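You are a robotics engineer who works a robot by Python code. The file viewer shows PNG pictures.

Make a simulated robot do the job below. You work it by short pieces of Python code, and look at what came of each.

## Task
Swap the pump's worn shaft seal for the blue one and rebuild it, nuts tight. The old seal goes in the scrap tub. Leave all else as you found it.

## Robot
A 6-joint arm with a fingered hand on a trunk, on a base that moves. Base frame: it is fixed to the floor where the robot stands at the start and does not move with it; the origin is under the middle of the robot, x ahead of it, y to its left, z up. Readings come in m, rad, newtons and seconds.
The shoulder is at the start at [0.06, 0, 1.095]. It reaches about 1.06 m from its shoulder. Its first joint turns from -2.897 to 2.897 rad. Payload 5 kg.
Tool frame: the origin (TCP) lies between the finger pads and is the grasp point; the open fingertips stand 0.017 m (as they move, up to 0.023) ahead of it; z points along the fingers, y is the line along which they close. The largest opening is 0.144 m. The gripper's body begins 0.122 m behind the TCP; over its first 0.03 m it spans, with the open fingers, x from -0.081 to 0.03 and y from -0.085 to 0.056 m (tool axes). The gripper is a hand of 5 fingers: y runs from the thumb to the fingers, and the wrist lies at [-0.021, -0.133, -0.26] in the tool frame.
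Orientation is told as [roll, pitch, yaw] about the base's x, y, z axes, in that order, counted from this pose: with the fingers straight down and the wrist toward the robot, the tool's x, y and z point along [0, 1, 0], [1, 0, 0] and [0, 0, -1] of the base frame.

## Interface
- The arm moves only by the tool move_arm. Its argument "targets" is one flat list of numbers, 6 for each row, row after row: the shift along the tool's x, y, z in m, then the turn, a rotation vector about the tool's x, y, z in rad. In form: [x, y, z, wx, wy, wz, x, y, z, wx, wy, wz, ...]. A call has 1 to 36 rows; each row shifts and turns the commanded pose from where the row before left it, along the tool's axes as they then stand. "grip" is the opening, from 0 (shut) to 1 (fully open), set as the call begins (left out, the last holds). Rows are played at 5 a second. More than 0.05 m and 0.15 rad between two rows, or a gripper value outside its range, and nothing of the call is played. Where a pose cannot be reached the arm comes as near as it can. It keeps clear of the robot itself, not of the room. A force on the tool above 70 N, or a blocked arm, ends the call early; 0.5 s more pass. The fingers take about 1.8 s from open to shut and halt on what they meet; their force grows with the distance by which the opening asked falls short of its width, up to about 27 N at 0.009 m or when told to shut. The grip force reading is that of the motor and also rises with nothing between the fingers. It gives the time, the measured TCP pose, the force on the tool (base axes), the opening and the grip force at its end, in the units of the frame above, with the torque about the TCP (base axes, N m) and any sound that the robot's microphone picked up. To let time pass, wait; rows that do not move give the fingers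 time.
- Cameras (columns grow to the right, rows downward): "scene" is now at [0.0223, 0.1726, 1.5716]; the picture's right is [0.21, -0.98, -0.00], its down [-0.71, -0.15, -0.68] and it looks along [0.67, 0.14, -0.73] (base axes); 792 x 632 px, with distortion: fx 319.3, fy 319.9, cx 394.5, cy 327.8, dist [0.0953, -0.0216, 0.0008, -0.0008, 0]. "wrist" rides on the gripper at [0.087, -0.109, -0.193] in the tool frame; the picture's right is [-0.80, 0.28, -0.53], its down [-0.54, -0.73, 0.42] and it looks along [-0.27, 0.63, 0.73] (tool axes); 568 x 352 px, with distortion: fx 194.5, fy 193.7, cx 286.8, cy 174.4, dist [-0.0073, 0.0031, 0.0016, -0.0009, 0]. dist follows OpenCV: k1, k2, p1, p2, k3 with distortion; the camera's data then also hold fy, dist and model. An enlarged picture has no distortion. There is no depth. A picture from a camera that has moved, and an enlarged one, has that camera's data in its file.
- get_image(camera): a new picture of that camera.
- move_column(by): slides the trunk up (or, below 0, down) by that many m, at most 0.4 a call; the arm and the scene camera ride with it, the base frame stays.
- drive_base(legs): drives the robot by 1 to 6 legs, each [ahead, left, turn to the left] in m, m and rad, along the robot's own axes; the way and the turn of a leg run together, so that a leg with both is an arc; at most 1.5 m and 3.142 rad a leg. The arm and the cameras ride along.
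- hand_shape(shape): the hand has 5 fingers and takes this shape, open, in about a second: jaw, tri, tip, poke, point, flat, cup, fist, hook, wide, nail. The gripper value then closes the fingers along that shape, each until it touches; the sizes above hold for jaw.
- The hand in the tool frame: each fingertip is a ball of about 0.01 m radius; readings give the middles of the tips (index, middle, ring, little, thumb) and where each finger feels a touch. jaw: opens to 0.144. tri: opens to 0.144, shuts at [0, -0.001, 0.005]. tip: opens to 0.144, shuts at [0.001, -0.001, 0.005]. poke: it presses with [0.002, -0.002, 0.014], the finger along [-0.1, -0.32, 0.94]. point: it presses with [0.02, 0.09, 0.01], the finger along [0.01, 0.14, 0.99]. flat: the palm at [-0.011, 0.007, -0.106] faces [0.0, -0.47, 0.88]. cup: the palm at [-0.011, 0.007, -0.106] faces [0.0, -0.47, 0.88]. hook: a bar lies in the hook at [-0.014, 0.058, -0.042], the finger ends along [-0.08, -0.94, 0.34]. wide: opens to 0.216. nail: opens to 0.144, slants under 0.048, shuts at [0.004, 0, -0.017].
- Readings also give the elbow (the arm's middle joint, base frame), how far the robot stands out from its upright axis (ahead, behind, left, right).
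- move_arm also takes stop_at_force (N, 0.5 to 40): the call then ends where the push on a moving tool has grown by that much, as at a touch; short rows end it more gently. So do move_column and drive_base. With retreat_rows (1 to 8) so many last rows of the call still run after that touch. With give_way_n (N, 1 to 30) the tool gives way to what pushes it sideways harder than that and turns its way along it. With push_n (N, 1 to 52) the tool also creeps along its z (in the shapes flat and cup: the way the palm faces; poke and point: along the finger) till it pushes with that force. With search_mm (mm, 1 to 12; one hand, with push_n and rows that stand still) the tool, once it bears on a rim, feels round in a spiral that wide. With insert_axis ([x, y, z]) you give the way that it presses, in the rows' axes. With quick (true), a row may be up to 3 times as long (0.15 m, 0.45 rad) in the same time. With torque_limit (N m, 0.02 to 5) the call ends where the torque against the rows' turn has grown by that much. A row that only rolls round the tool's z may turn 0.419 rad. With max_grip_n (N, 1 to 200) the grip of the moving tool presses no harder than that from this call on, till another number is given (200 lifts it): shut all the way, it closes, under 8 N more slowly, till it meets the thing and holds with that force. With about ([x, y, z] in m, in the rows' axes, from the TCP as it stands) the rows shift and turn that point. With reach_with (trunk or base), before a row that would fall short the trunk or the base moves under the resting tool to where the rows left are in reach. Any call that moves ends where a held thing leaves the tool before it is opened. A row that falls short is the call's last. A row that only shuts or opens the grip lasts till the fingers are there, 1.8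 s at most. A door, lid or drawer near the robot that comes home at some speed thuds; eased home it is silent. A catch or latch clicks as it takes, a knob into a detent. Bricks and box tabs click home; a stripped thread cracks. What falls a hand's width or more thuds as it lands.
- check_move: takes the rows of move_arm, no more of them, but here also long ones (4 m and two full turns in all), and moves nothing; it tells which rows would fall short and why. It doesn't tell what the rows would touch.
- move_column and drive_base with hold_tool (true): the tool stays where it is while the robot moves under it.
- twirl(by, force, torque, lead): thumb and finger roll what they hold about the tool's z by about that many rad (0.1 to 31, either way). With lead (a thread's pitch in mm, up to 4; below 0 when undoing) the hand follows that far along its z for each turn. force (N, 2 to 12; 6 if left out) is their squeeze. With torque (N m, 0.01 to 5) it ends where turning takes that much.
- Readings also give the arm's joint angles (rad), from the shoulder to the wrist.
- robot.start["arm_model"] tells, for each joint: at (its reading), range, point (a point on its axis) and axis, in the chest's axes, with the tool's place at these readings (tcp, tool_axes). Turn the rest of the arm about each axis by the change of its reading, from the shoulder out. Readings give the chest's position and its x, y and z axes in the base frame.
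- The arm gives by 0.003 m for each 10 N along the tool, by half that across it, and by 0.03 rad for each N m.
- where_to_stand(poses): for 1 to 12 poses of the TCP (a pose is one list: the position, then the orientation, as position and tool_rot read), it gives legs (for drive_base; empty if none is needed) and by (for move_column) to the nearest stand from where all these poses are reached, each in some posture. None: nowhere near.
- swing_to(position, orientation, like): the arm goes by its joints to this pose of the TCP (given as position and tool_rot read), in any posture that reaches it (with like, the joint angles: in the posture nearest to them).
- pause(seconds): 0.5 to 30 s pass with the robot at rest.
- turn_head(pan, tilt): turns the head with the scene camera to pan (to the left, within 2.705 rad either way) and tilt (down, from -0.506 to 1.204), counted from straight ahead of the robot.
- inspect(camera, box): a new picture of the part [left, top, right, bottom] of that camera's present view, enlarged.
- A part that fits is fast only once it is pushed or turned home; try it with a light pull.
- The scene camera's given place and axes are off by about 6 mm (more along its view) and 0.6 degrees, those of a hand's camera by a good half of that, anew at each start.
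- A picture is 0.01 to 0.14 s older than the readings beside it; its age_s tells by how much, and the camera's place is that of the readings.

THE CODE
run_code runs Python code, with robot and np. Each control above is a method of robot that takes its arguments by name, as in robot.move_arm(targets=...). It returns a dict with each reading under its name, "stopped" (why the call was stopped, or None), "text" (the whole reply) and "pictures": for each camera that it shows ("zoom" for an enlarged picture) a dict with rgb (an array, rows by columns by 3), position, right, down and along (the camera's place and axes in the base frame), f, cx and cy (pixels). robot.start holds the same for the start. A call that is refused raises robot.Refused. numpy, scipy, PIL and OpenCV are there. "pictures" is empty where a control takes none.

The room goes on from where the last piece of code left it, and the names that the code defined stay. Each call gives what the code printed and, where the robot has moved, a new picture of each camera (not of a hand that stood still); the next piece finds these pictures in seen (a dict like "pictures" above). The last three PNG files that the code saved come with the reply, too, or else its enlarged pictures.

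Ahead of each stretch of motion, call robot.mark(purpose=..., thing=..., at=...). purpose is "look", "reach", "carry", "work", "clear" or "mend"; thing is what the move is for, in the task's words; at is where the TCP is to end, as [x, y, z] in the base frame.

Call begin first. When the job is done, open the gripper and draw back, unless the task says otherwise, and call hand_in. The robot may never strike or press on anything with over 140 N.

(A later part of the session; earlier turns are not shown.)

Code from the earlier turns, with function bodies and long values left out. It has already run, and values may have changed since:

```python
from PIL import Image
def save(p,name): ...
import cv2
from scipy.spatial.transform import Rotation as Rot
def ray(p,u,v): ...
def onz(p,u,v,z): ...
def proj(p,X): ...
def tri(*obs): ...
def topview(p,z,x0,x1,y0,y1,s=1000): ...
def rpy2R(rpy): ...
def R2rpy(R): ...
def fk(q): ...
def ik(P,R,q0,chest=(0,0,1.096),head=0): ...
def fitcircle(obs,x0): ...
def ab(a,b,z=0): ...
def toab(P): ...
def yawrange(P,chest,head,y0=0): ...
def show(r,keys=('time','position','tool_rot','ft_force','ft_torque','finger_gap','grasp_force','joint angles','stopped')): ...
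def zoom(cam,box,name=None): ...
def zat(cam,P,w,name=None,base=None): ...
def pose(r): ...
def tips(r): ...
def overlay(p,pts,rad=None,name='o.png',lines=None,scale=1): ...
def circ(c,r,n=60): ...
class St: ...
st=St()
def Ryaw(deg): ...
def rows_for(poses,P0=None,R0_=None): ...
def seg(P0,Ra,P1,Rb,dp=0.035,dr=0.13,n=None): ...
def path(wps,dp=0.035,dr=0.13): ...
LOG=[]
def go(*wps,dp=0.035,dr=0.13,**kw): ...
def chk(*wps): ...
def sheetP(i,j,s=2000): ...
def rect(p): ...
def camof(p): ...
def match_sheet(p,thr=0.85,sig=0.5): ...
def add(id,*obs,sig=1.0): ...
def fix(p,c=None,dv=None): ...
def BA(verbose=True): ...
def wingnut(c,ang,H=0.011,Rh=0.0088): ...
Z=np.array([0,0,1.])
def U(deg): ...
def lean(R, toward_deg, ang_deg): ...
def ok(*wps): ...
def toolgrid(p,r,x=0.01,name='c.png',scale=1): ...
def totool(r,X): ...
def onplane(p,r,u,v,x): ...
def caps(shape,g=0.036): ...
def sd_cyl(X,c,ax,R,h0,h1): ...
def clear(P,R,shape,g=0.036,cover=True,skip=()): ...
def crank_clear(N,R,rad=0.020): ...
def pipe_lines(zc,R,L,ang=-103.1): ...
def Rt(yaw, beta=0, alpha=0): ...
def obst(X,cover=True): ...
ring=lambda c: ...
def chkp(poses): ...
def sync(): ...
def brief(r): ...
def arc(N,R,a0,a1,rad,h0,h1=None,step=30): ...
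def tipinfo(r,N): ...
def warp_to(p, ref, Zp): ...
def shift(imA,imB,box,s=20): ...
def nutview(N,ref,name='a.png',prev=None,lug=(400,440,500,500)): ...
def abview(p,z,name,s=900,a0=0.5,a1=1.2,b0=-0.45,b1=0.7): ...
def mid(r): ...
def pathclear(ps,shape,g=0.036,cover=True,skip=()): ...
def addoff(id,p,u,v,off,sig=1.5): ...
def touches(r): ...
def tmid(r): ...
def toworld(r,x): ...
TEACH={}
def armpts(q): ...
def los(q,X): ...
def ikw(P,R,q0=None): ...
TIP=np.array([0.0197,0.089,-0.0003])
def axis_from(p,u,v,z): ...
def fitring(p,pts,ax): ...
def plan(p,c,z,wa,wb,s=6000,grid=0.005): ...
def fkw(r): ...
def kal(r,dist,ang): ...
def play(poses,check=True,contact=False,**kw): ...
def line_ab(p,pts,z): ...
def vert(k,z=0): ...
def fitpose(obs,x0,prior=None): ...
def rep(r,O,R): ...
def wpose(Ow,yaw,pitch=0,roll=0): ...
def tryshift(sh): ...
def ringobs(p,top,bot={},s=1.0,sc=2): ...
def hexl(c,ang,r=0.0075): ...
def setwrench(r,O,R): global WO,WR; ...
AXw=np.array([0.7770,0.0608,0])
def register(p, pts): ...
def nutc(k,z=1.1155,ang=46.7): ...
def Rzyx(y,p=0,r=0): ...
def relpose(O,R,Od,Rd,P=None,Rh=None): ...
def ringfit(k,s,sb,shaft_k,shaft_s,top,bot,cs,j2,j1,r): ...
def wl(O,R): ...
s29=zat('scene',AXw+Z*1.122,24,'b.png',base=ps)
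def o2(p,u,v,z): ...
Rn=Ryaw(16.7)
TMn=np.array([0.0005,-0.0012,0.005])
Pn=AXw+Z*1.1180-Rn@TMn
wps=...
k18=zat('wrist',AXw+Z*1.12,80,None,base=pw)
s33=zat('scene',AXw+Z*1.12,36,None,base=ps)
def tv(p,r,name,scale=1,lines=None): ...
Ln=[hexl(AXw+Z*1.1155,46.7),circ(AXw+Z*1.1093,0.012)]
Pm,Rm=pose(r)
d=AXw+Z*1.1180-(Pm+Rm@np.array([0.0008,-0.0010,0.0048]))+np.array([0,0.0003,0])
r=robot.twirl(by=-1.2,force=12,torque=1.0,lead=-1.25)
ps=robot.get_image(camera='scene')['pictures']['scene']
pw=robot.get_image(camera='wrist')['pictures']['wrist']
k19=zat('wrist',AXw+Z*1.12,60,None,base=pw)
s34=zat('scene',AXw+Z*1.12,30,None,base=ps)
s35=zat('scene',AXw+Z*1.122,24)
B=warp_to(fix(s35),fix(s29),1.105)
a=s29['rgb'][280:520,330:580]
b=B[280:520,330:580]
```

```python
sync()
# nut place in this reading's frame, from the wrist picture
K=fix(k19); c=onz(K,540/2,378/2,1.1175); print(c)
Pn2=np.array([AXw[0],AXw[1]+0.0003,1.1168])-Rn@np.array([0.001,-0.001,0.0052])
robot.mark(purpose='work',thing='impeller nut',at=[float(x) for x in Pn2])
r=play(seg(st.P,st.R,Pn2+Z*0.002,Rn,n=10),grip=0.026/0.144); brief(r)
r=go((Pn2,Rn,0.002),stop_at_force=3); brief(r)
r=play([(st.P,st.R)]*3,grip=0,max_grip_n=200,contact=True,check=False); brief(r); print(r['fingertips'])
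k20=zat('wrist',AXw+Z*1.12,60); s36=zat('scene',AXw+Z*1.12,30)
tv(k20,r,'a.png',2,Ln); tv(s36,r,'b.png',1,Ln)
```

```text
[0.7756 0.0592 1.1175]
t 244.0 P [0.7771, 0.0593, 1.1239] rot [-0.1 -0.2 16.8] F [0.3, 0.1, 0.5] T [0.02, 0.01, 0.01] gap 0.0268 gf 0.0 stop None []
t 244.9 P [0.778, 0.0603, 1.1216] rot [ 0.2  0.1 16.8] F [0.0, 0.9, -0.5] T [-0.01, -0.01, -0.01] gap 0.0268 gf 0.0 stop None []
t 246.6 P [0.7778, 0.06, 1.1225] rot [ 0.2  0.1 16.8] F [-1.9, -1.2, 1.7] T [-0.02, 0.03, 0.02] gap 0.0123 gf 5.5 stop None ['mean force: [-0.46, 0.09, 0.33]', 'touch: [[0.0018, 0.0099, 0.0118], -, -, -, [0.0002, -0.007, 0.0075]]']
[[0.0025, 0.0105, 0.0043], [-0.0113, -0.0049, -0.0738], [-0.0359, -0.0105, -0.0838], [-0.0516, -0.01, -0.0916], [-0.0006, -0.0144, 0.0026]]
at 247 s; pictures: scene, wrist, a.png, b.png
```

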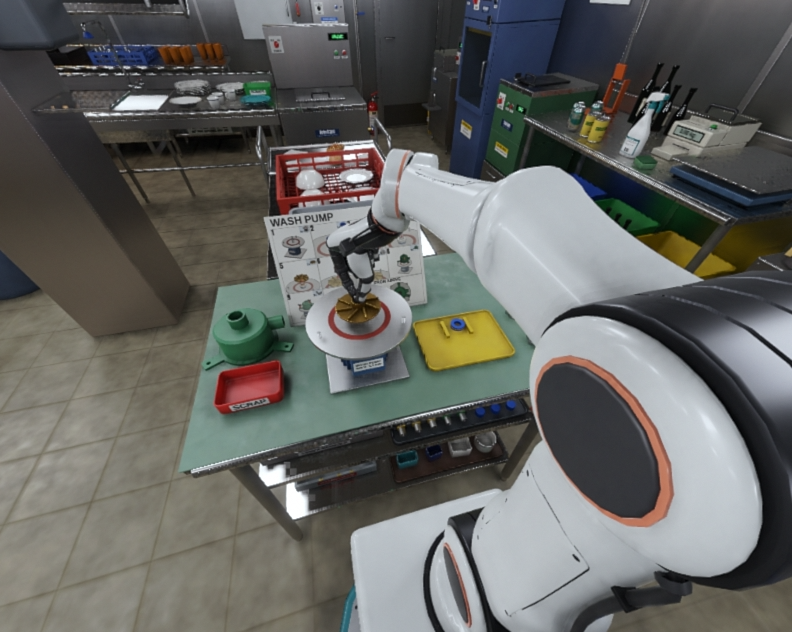

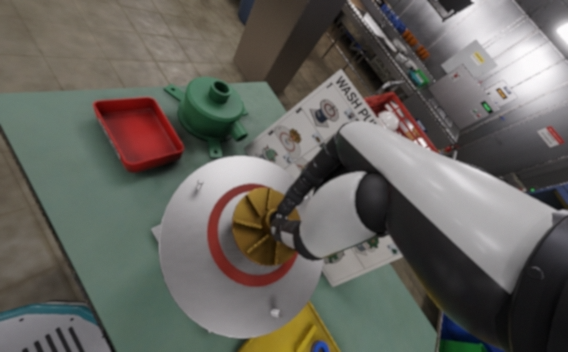

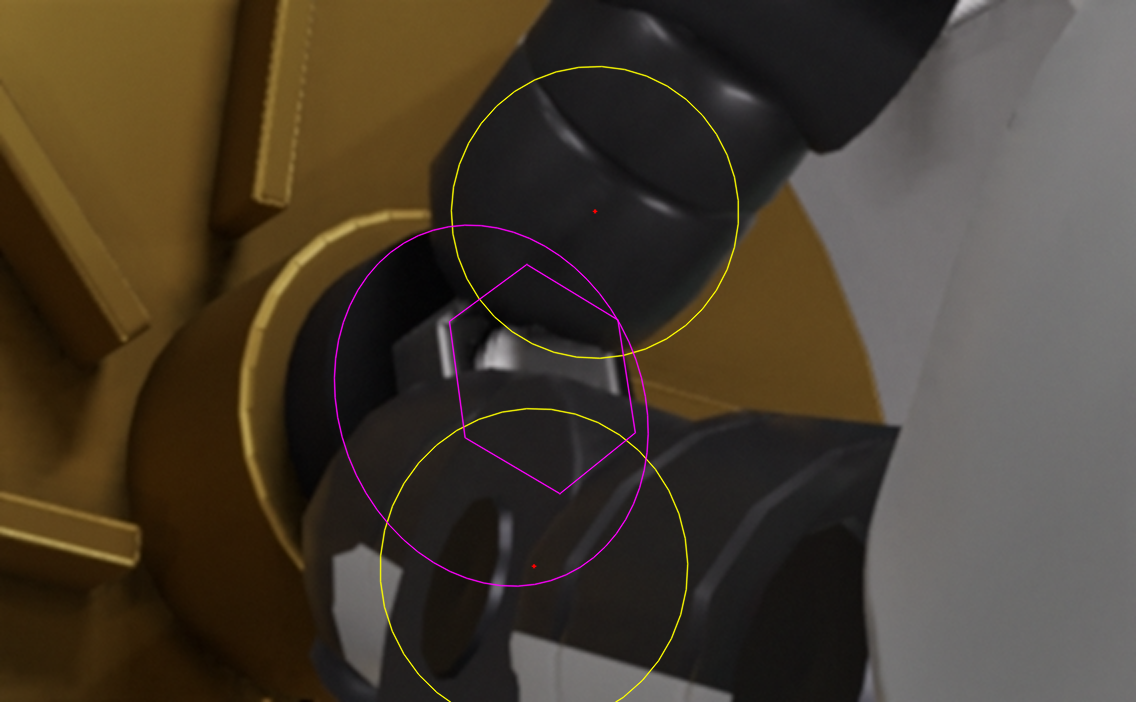

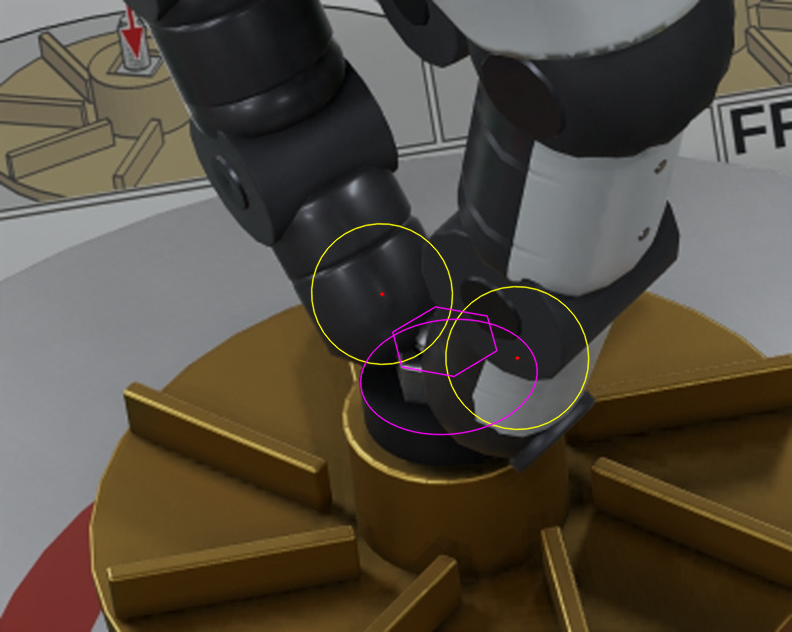

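```python
r=play([(st.P,st.R)]*2,contact=True,check=False); brief(r); print(r['fingertips'][0],r['fingertips'][4])
def turn_about(C,deg,step=6,dz=0):
    n=int(np.ceil(abs(deg)/step)); out=[]
    for k in range(1,n+1):
        D=Rot.from_euler('z',deg*k/n,degrees=True).as_matrix(); out.append((C+D@(st.P-C)+Z*dz*k/n,D@st.R))
    return out
if r['grasp_force']>12:
    for i in range(2):
        r=play(turn_about(AXw,20,5),contact=True); brief(r); print(r['fingertips'][0],r['fingertips'][4])
k21=zat('wrist',AXw+Z*1.12,60); s37=zat('scene',AXw+Z*1.12,30)
tv(k21,r,'a.png',2,Ln); tv(s37,r,'b.png',1,Ln)
```

```text
t 247.2 P [0.7771, 0.0607, 1.1239] rot [ 0.2  0.  16.8] F [0.3, -0.2, 5.9] T [0.01, 0.03, -0.01] gap 0.0103 gf 5.0 stop None ['mean force: [-0.52, 0.19, 3.28]', 'touch: [[0.0026, 0.0054, 0.0084], -, -, -, [-0.0002, -0.006, 0.0071]]']
[0.0025, 0.0105, 0.0043] [0.0003, -0.0124, 0.0024]
at 247 s; pictures: scene, wrist, a.png, b.png
```

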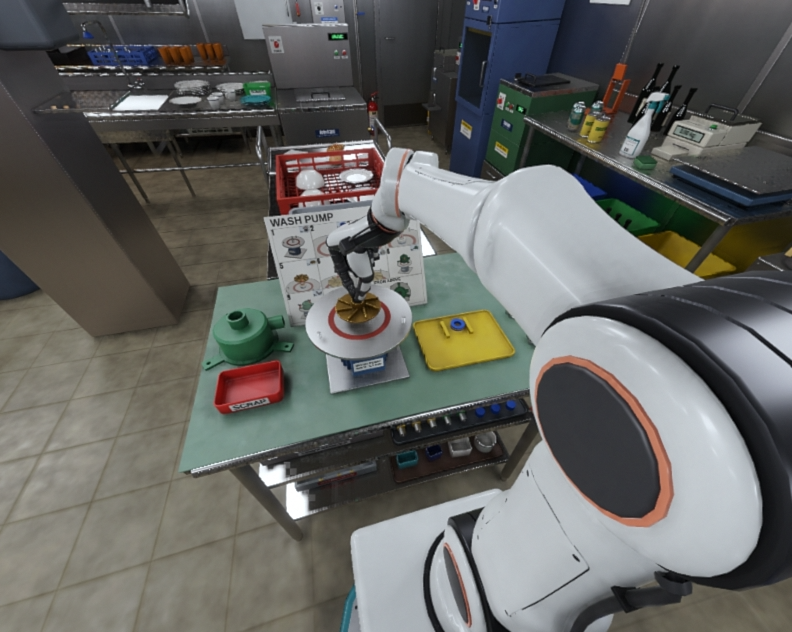

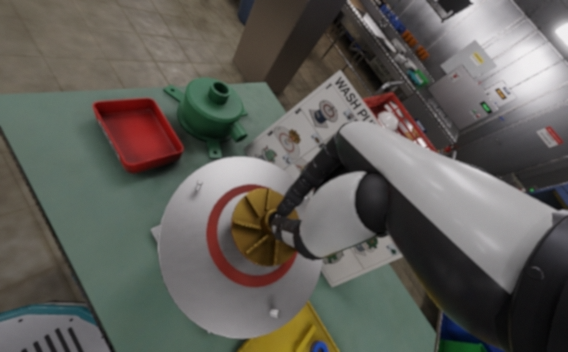

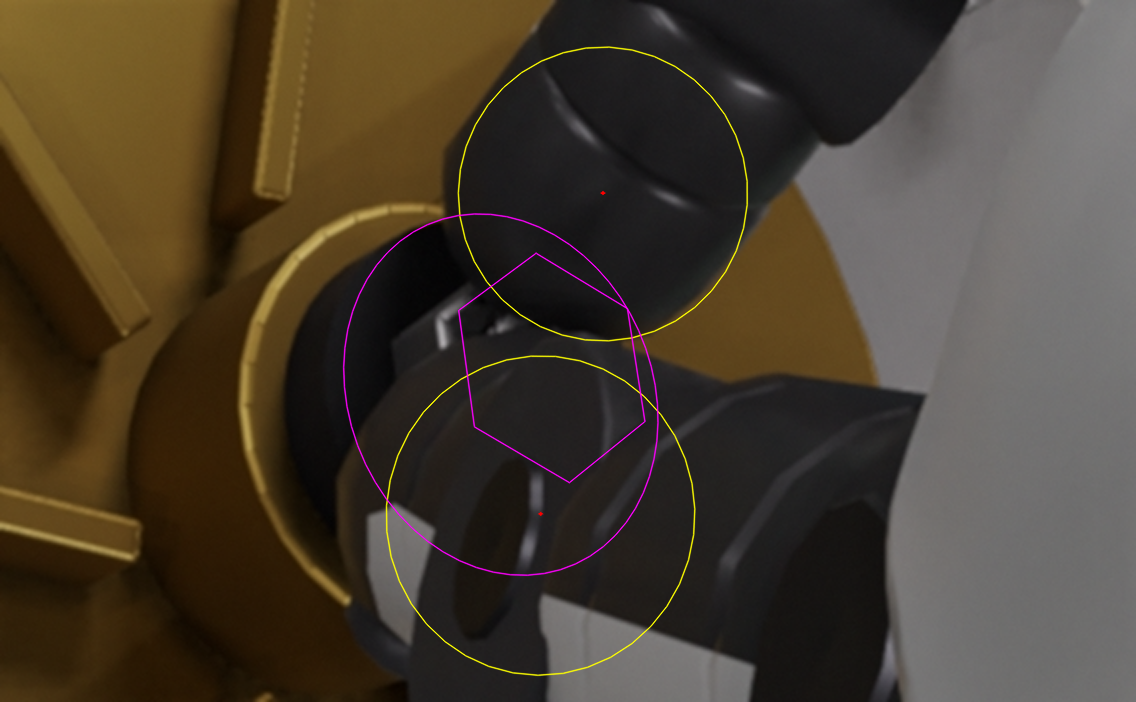

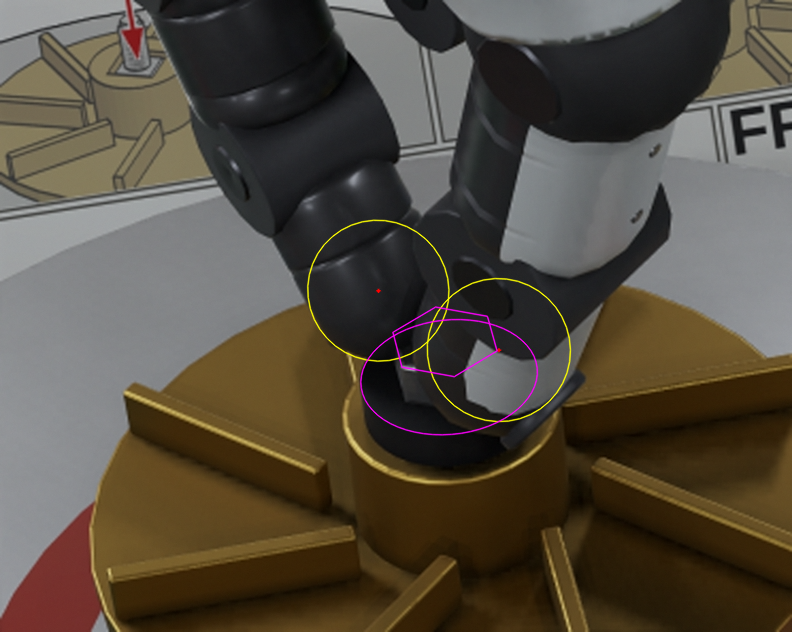

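```python
st.P=np.array([0.7778,0.0603,1.1218]); 
r=robot.hand_shape(shape='nail'); st.r=r; brief(r); print(st.P)
NM=np.array([0.0034,-0.0012,-0.009])
Pn3=AXw+Z*1.1135-Rn@NM; print(Pn3)
robot.mark(purpose='reach',thing='impeller nut',at=[float(x) for x in Pn3])
r=play(seg(st.P,st.R,np.r_[Pn3[:2],1.118],Rn,n=8),grip=0.022/0.144,max_grip_n=12); brief(r); print(r['fingertips'][0],r['fingertips'][4])
k22=zat('wrist',AXw+Z*1.125,70); s38=zat('scene',AXw+Z*1.125,36)
tv(k22,r,'a.png',2,Ln); tv(s38,r,'b.png',1,Ln)
```

```text
t 248.1 P [0.7771, 0.0609, 1.1204] rot [ 0.2  0.1 16.8] F [0.4, -0.8, -0.2] T [-0.04, 0.0, -0.02] gap 0.1374 gf 0.0 stop None []
[0.7778 0.0603 1.1218]
[0.7791 0.0579 1.1045]
t 251.3 P [0.7787, 0.0585, 1.1178] rot [ 0.2  0.1 16.8] F [0.4, 0.1, 1.1] T [0.02, -0.03, -0.01] gap 0.0216 gf 0.1 stop None []
[0.0037, 0.0208, -0.0168] [0.0031, -0.0233, -0.0184]
at 251 s; pictures: scene, wrist, a.png, b.png
```

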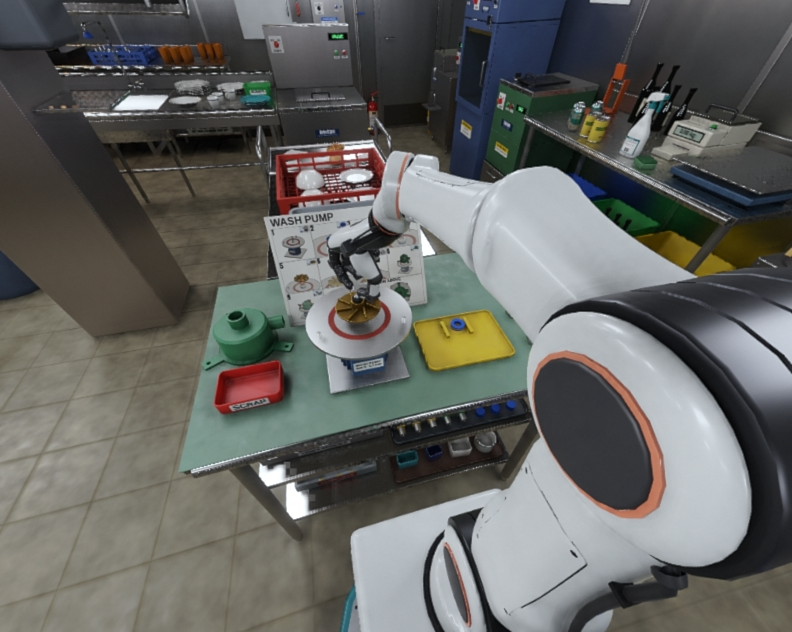

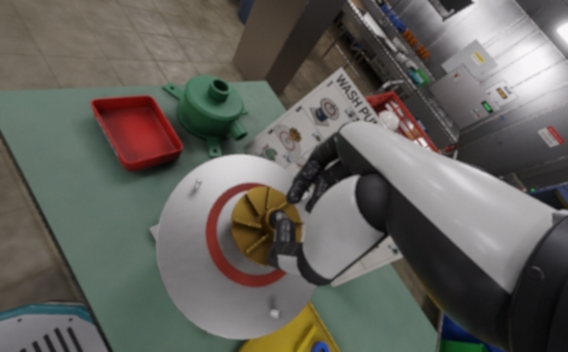

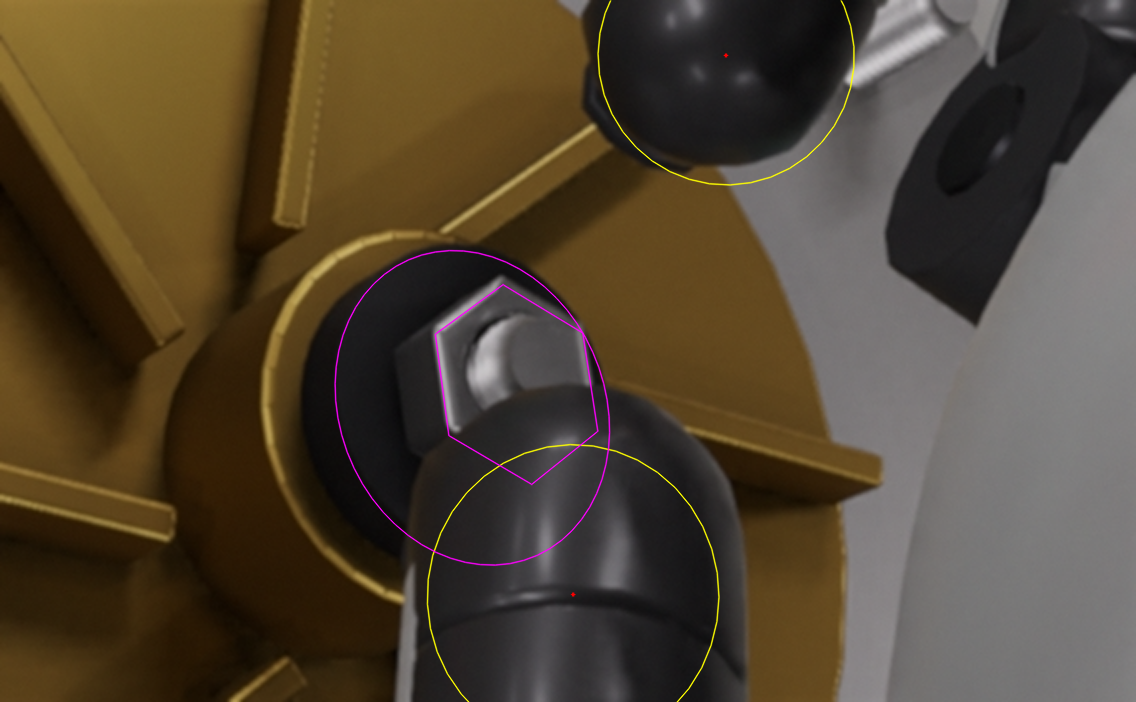

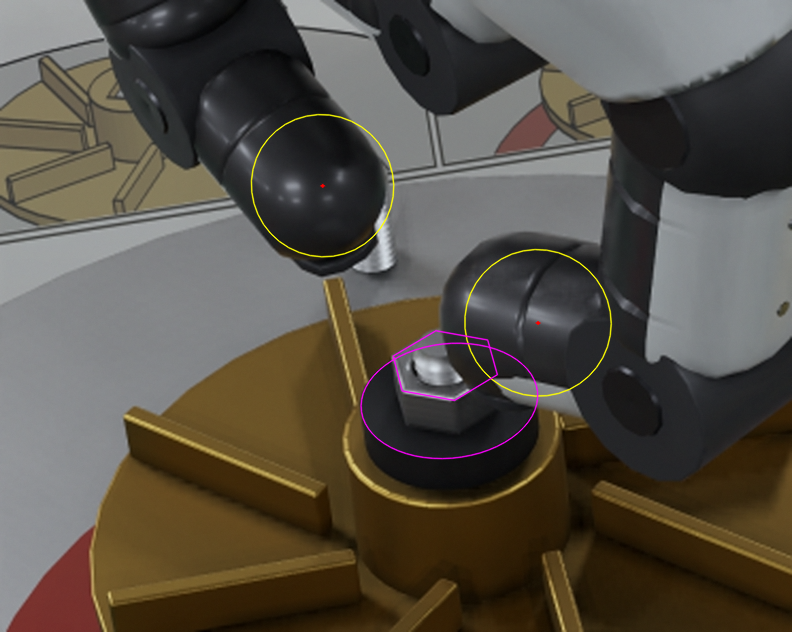

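```python
print(st.P)
Pm,Rm=pose(r)
tg=st.P+np.r_[(Pn3-Pm)[:2]-Rn[:2,1]*0.0005,0]; tg[2]=1.1046
r=go((tg,Rn,0.004),stop_at_force=2); brief(r)
robot.mark(purpose='work',thing='impeller nut',at=[float(x) for x in st.P])
r=play([(st.P,st.R)]*3,grip=0,max_grip_n=12,contact=True,check=False); brief(r); print(r['fingertips'][0],r['fingertips'][4])
k23=zat('wrist',AXw+Z*1.118,60); s39=zat('scene',AXw+Z*1.118,30)
tv(k23,r,'a.png',2,Ln); tv(s39,r,'b.png',1,Ln)
```

```text
[0.779  0.0581 1.1179]
t 252.7 P [0.78, 0.0573, 1.1043] rot [ 0.2  0.1 16.8] F [0.3, 0.3, 1.3] T [-0.02, 0.0, 0.0] gap 0.0216 gf 0.1 stop None []
t 254.6 P [0.7809, 0.0565, 1.1046] rot [ 0.2  0.1 16.7] F [2.4, -0.7, 2.5] T [0.03, -0.01, -0.02] gap 0.0047 gf 11.3 stop None ['mean force: [0.37, 0.02, 0.82]', 'touch: [[0.0018, 0.005, -0.008], -, -, -, [-0.0001, -0.0077, -0.0068]]']
[0.0053, 0.0133, -0.0155] [0.0035, -0.0159, -0.0184]
at 255 s; pictures: scene, wrist, a.png, b.png
```

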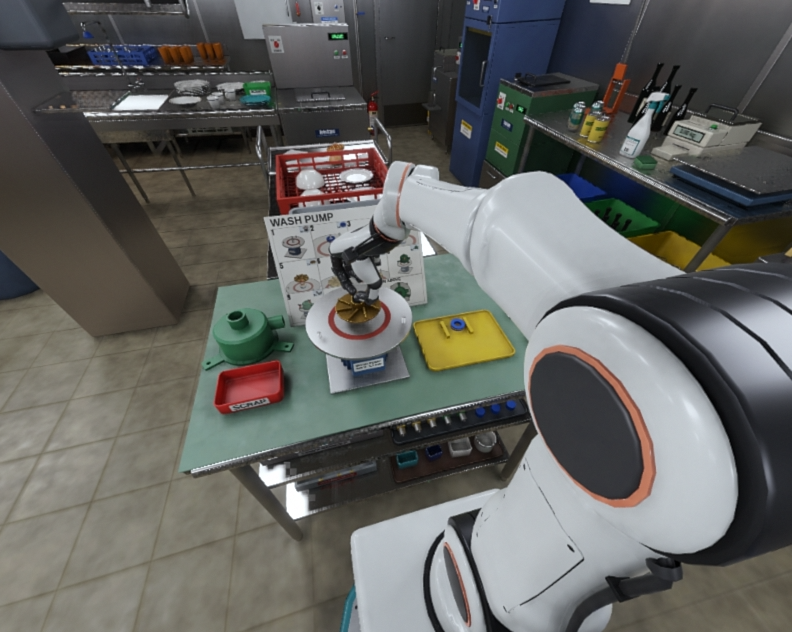

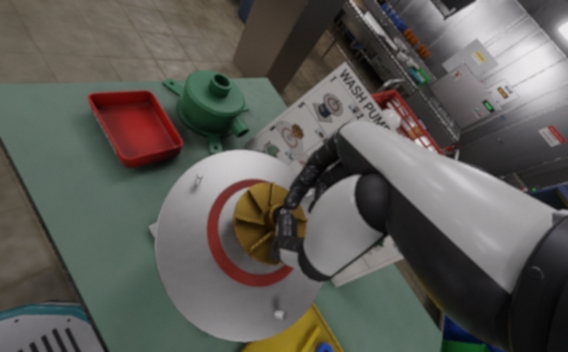

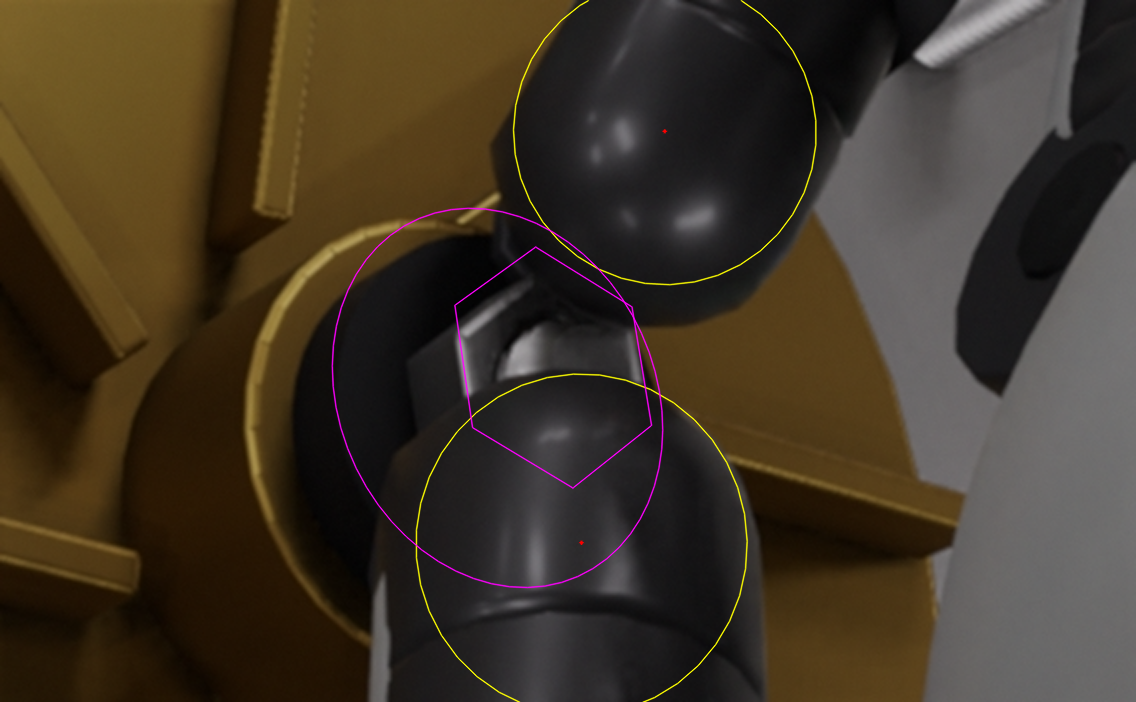

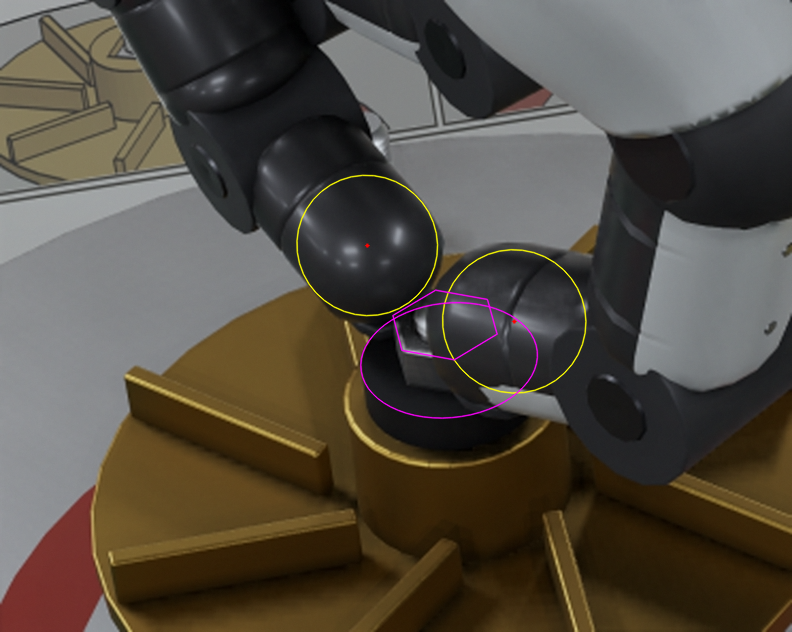

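```python
for i in range(3):
    r=play(turn_about(AXw,12,4),contact=True,grip=0,max_grip_n=24); brief(r); print(r['fingertips'][0],r['fingertips'][4])
    if r['stopped']: break
k24=zat('wrist',AXw+Z*1.118,60); s40=zat('scene',AXw+Z*1.118,30)
tv(k24,r,'a.png',2,Ln); tv(s40,r,'b.png',1,Ln)
```

```text
t 255.7 P [0.7808, 0.058, 1.1055] rot [ 0.  -0.5 28.4] F [0.6, -1.4, 3.3] T [0.02, 0.03, -0.01] gap 0.0043 gf 20.1 stop None ['touch: [[0.0003, 0.0051, -0.0082], -, -, -, [0.0002, -0.0077, -0.0072]]']
[0.0053, 0.0133, -0.0155] [0.0031, -0.0163, -0.0175]
t 256.7 P [0.7808, 0.0594, 1.1057] rot [-0.1  0.1 40.3] F [-0.1, -1.8, 1.9] T [0.02, 0.05, -0.03] gap 0.0032 gf 23.5 stop None ['touch: [[0.0009, 0.0052, -0.0088], -, -, -, [-0.0001, -0.0098, -0.0066]]']
[0.0057, 0.0108, -0.0146] [0.0031, -0.0163, -0.0175]
t 257.5 P [0.7823, 0.0597, 1.1067] rot [-0.3 -0.3 52.4] F [-0.2, -0.5, 1.7] T [-0.03, 0.08, 0.04] gap 0.0031 gf 23.8 stop None ['touch: [[0.0006, 0.005, -0.0076], -, -, -, [-0.0003, -0.0086, -0.0065]]']
[0.0057, 0.0108, -0.0146] [0.0031, -0.0163, -0.0175]
at 258 s; pictures: scene, wrist, a.png, b.png
```

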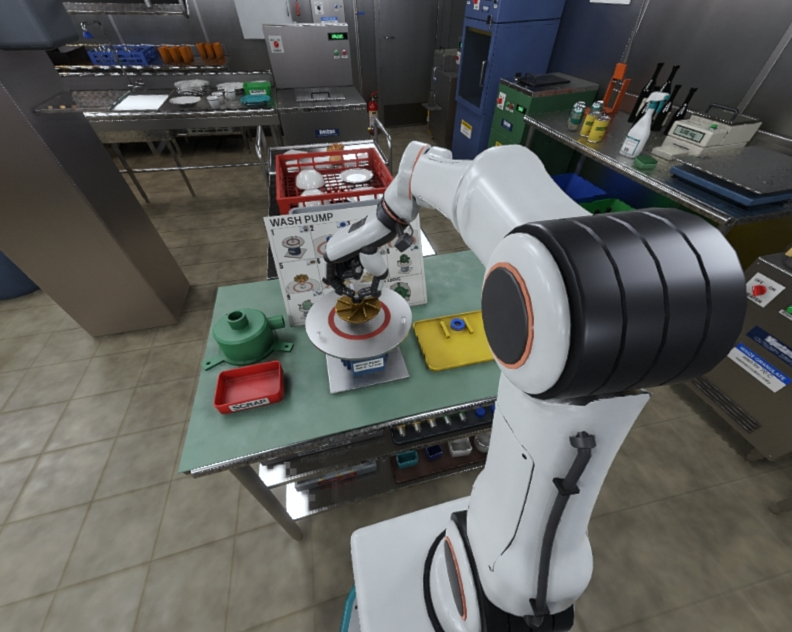

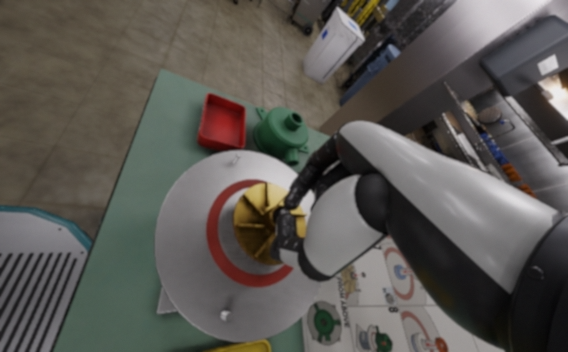

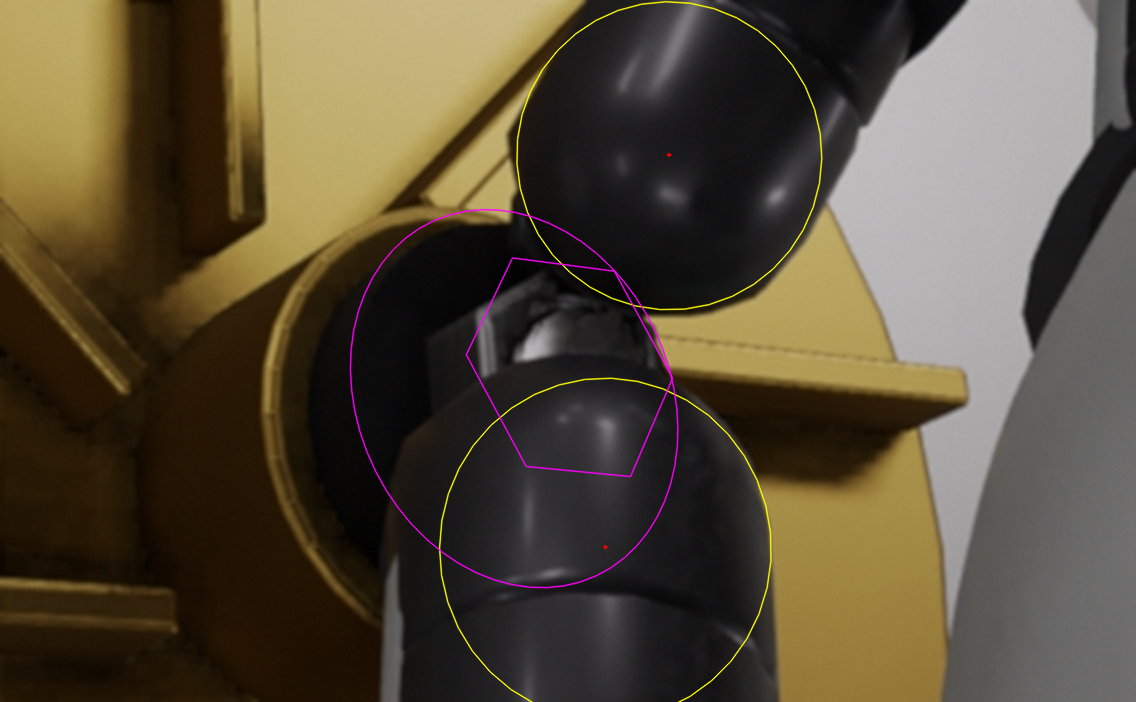

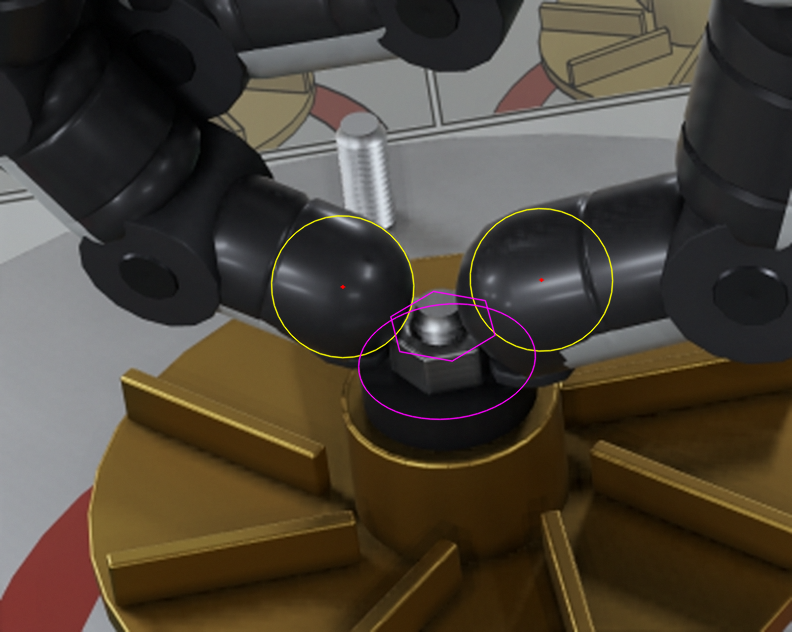

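```python
TEACH['nut_grip']=r
r=robot.twirl(by=-6.3,force=6,lead=-1.25); st.r=r; LOG.append(r); brief(r); print(r['fingertips'][0],r['fingertips'][4])
k25=zat('wrist',AXw+Z*1.118,60); s41=zat('scene',AXw+Z*1.118,24)
tv(k25,r,'a.png',2,Ln); tv(s41,r,'b.png',1,Ln)
```

```text
t 292.6 P [0.7772, 0.06, 1.1122] rot [-1.2 -0.7  4.9] F [-0.9, -0.2, 0.7] T [0.0, -0.01, 0.01] gap 0.0 gf 5.5 stop the grip shut on nothing ['mean force: [-1.84, -0.29, -0.21]', 'fingers rolled: -4.294', 'strokes: 4', 'stopped: the grip shut on nothing']
[0.0061, 0.0078, -0.017] [0.0032, -0.0101, -0.0187]
at 293 s; pictures: scene, wrist, a.png, b.png
```

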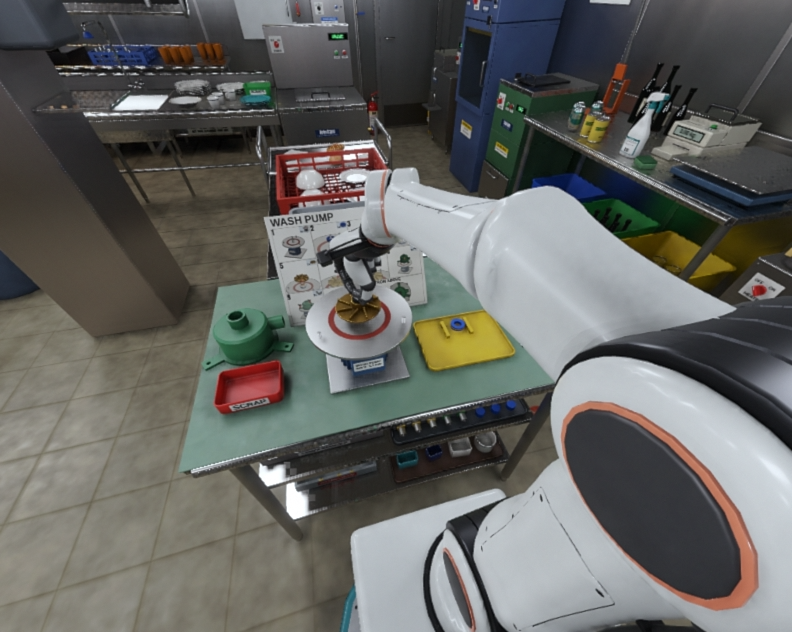

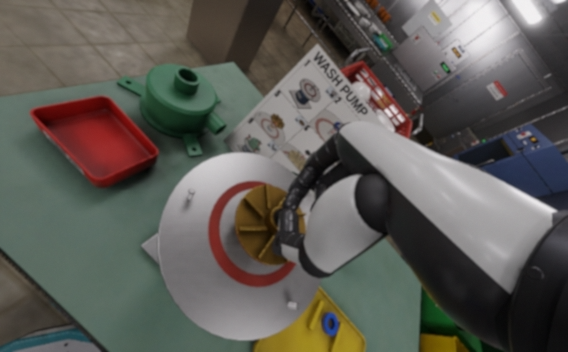

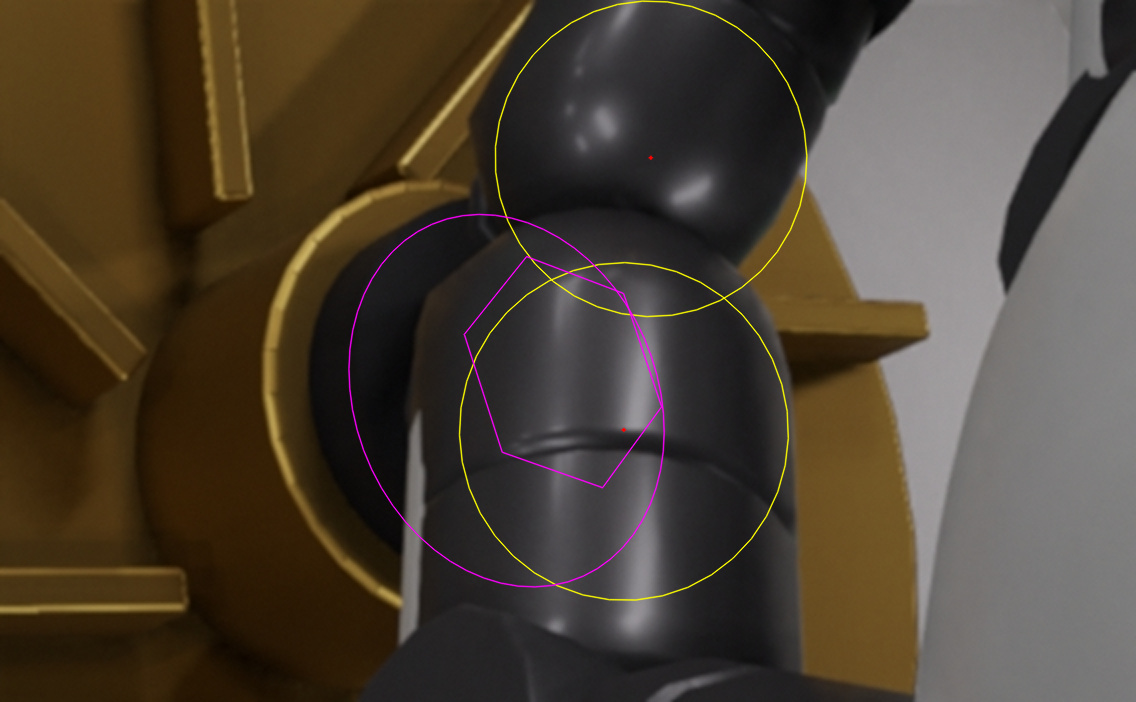

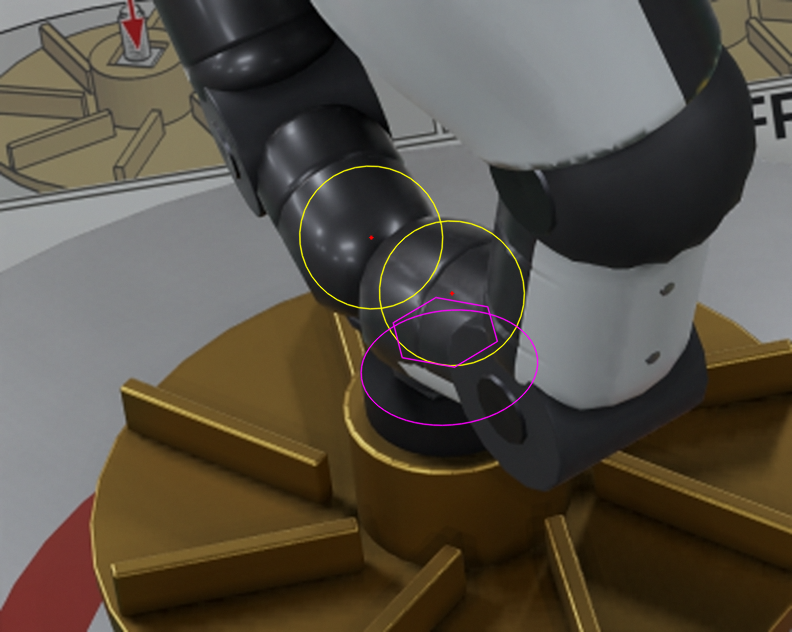

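```python
sync()
Rc=Ryaw(50)
S0=AXw+0.021*U(50)+Z*1.132
robot.mark(purpose='reach',thing='impeller nut',at=[float(x) for x in S0-Rc@TIP-Z*0.012])
r=go((st.P+Z*0.022,Ryaw(10),0.011)); 
r=robot.hand_shape(shape='point'); st.r=r
r=go((S0-Rc@TIP+Z*0.006-0.01*U(20),Rc,0.02),(S0-Rc@TIP,Rc,0.008)); brief(r); print(r['fingertips'][0])
k26=zat('wrist',AXw+Z*1.122,50); s42=zat('scene',AXw+Z*1.122,24)
def hexes(a,h): return [hexl(AXw+Z*(1.1155+h),a),circ(AXw+Z*1.1093,0.012)]
tv(k26,r,'a.png',2,hexes(46.7,0)); tv(s42,r,'b.png',1,hexes(46.7,0))
def cmpnut(s,name='c.png'):
    B=warp_to(fix(s),fix(s29),1.105); d,c=shift(s29['rgb'],B,(350,450,560,560)); print('hub',d,c)
    B=cv2.warpAffine(B,np.float32([[1,0,-d[0]],[0,1,-d[1]]]),B.shape[1::-1],flags=cv2.INTER_CUBIC)
    ims=[]
    for im in (s29['rgb'],B):
        im=cv2.resize(im[250:490,330:580],None,fx=3,fy=3,interpolation=cv2.INTER_CUBIC); ims.append(im)
    for k in range(0,8):
        u,v=proj(F29,AXw+Z*(1.1155+0.00125*k)+0.007*U(180))[0]; x,y=int((u-330)*3),int((v-250)*3)
        cv2.line(ims[1],(x-6,y),(x+6,y),(255,0,0),1)
    Image.fromarray(np.hstack(ims)).save(name); return B
F29=register(s29,[(AXw+Z*1.1196,np.array([330+327/3,280+140/3]))])
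B42=cmpnut(s42)
```

```text
t 297.4 P [0.7494, -0.0046, 1.1301] rot [ 0.3  0.2 49.9] F [-0.2, 0.2, 0.1] T [0.02, -0.01, -0.02] gap 0.0002 gf 0.0 stop None []
[0.0204, 0.0886, 0.0003]
 reg [ 0.2 -0.1] 0.0
hub [ 0.2073 -0.3837] 0.9386903
at 297 s; pictures: scene, wrist, a.png, b.png, c.png
```

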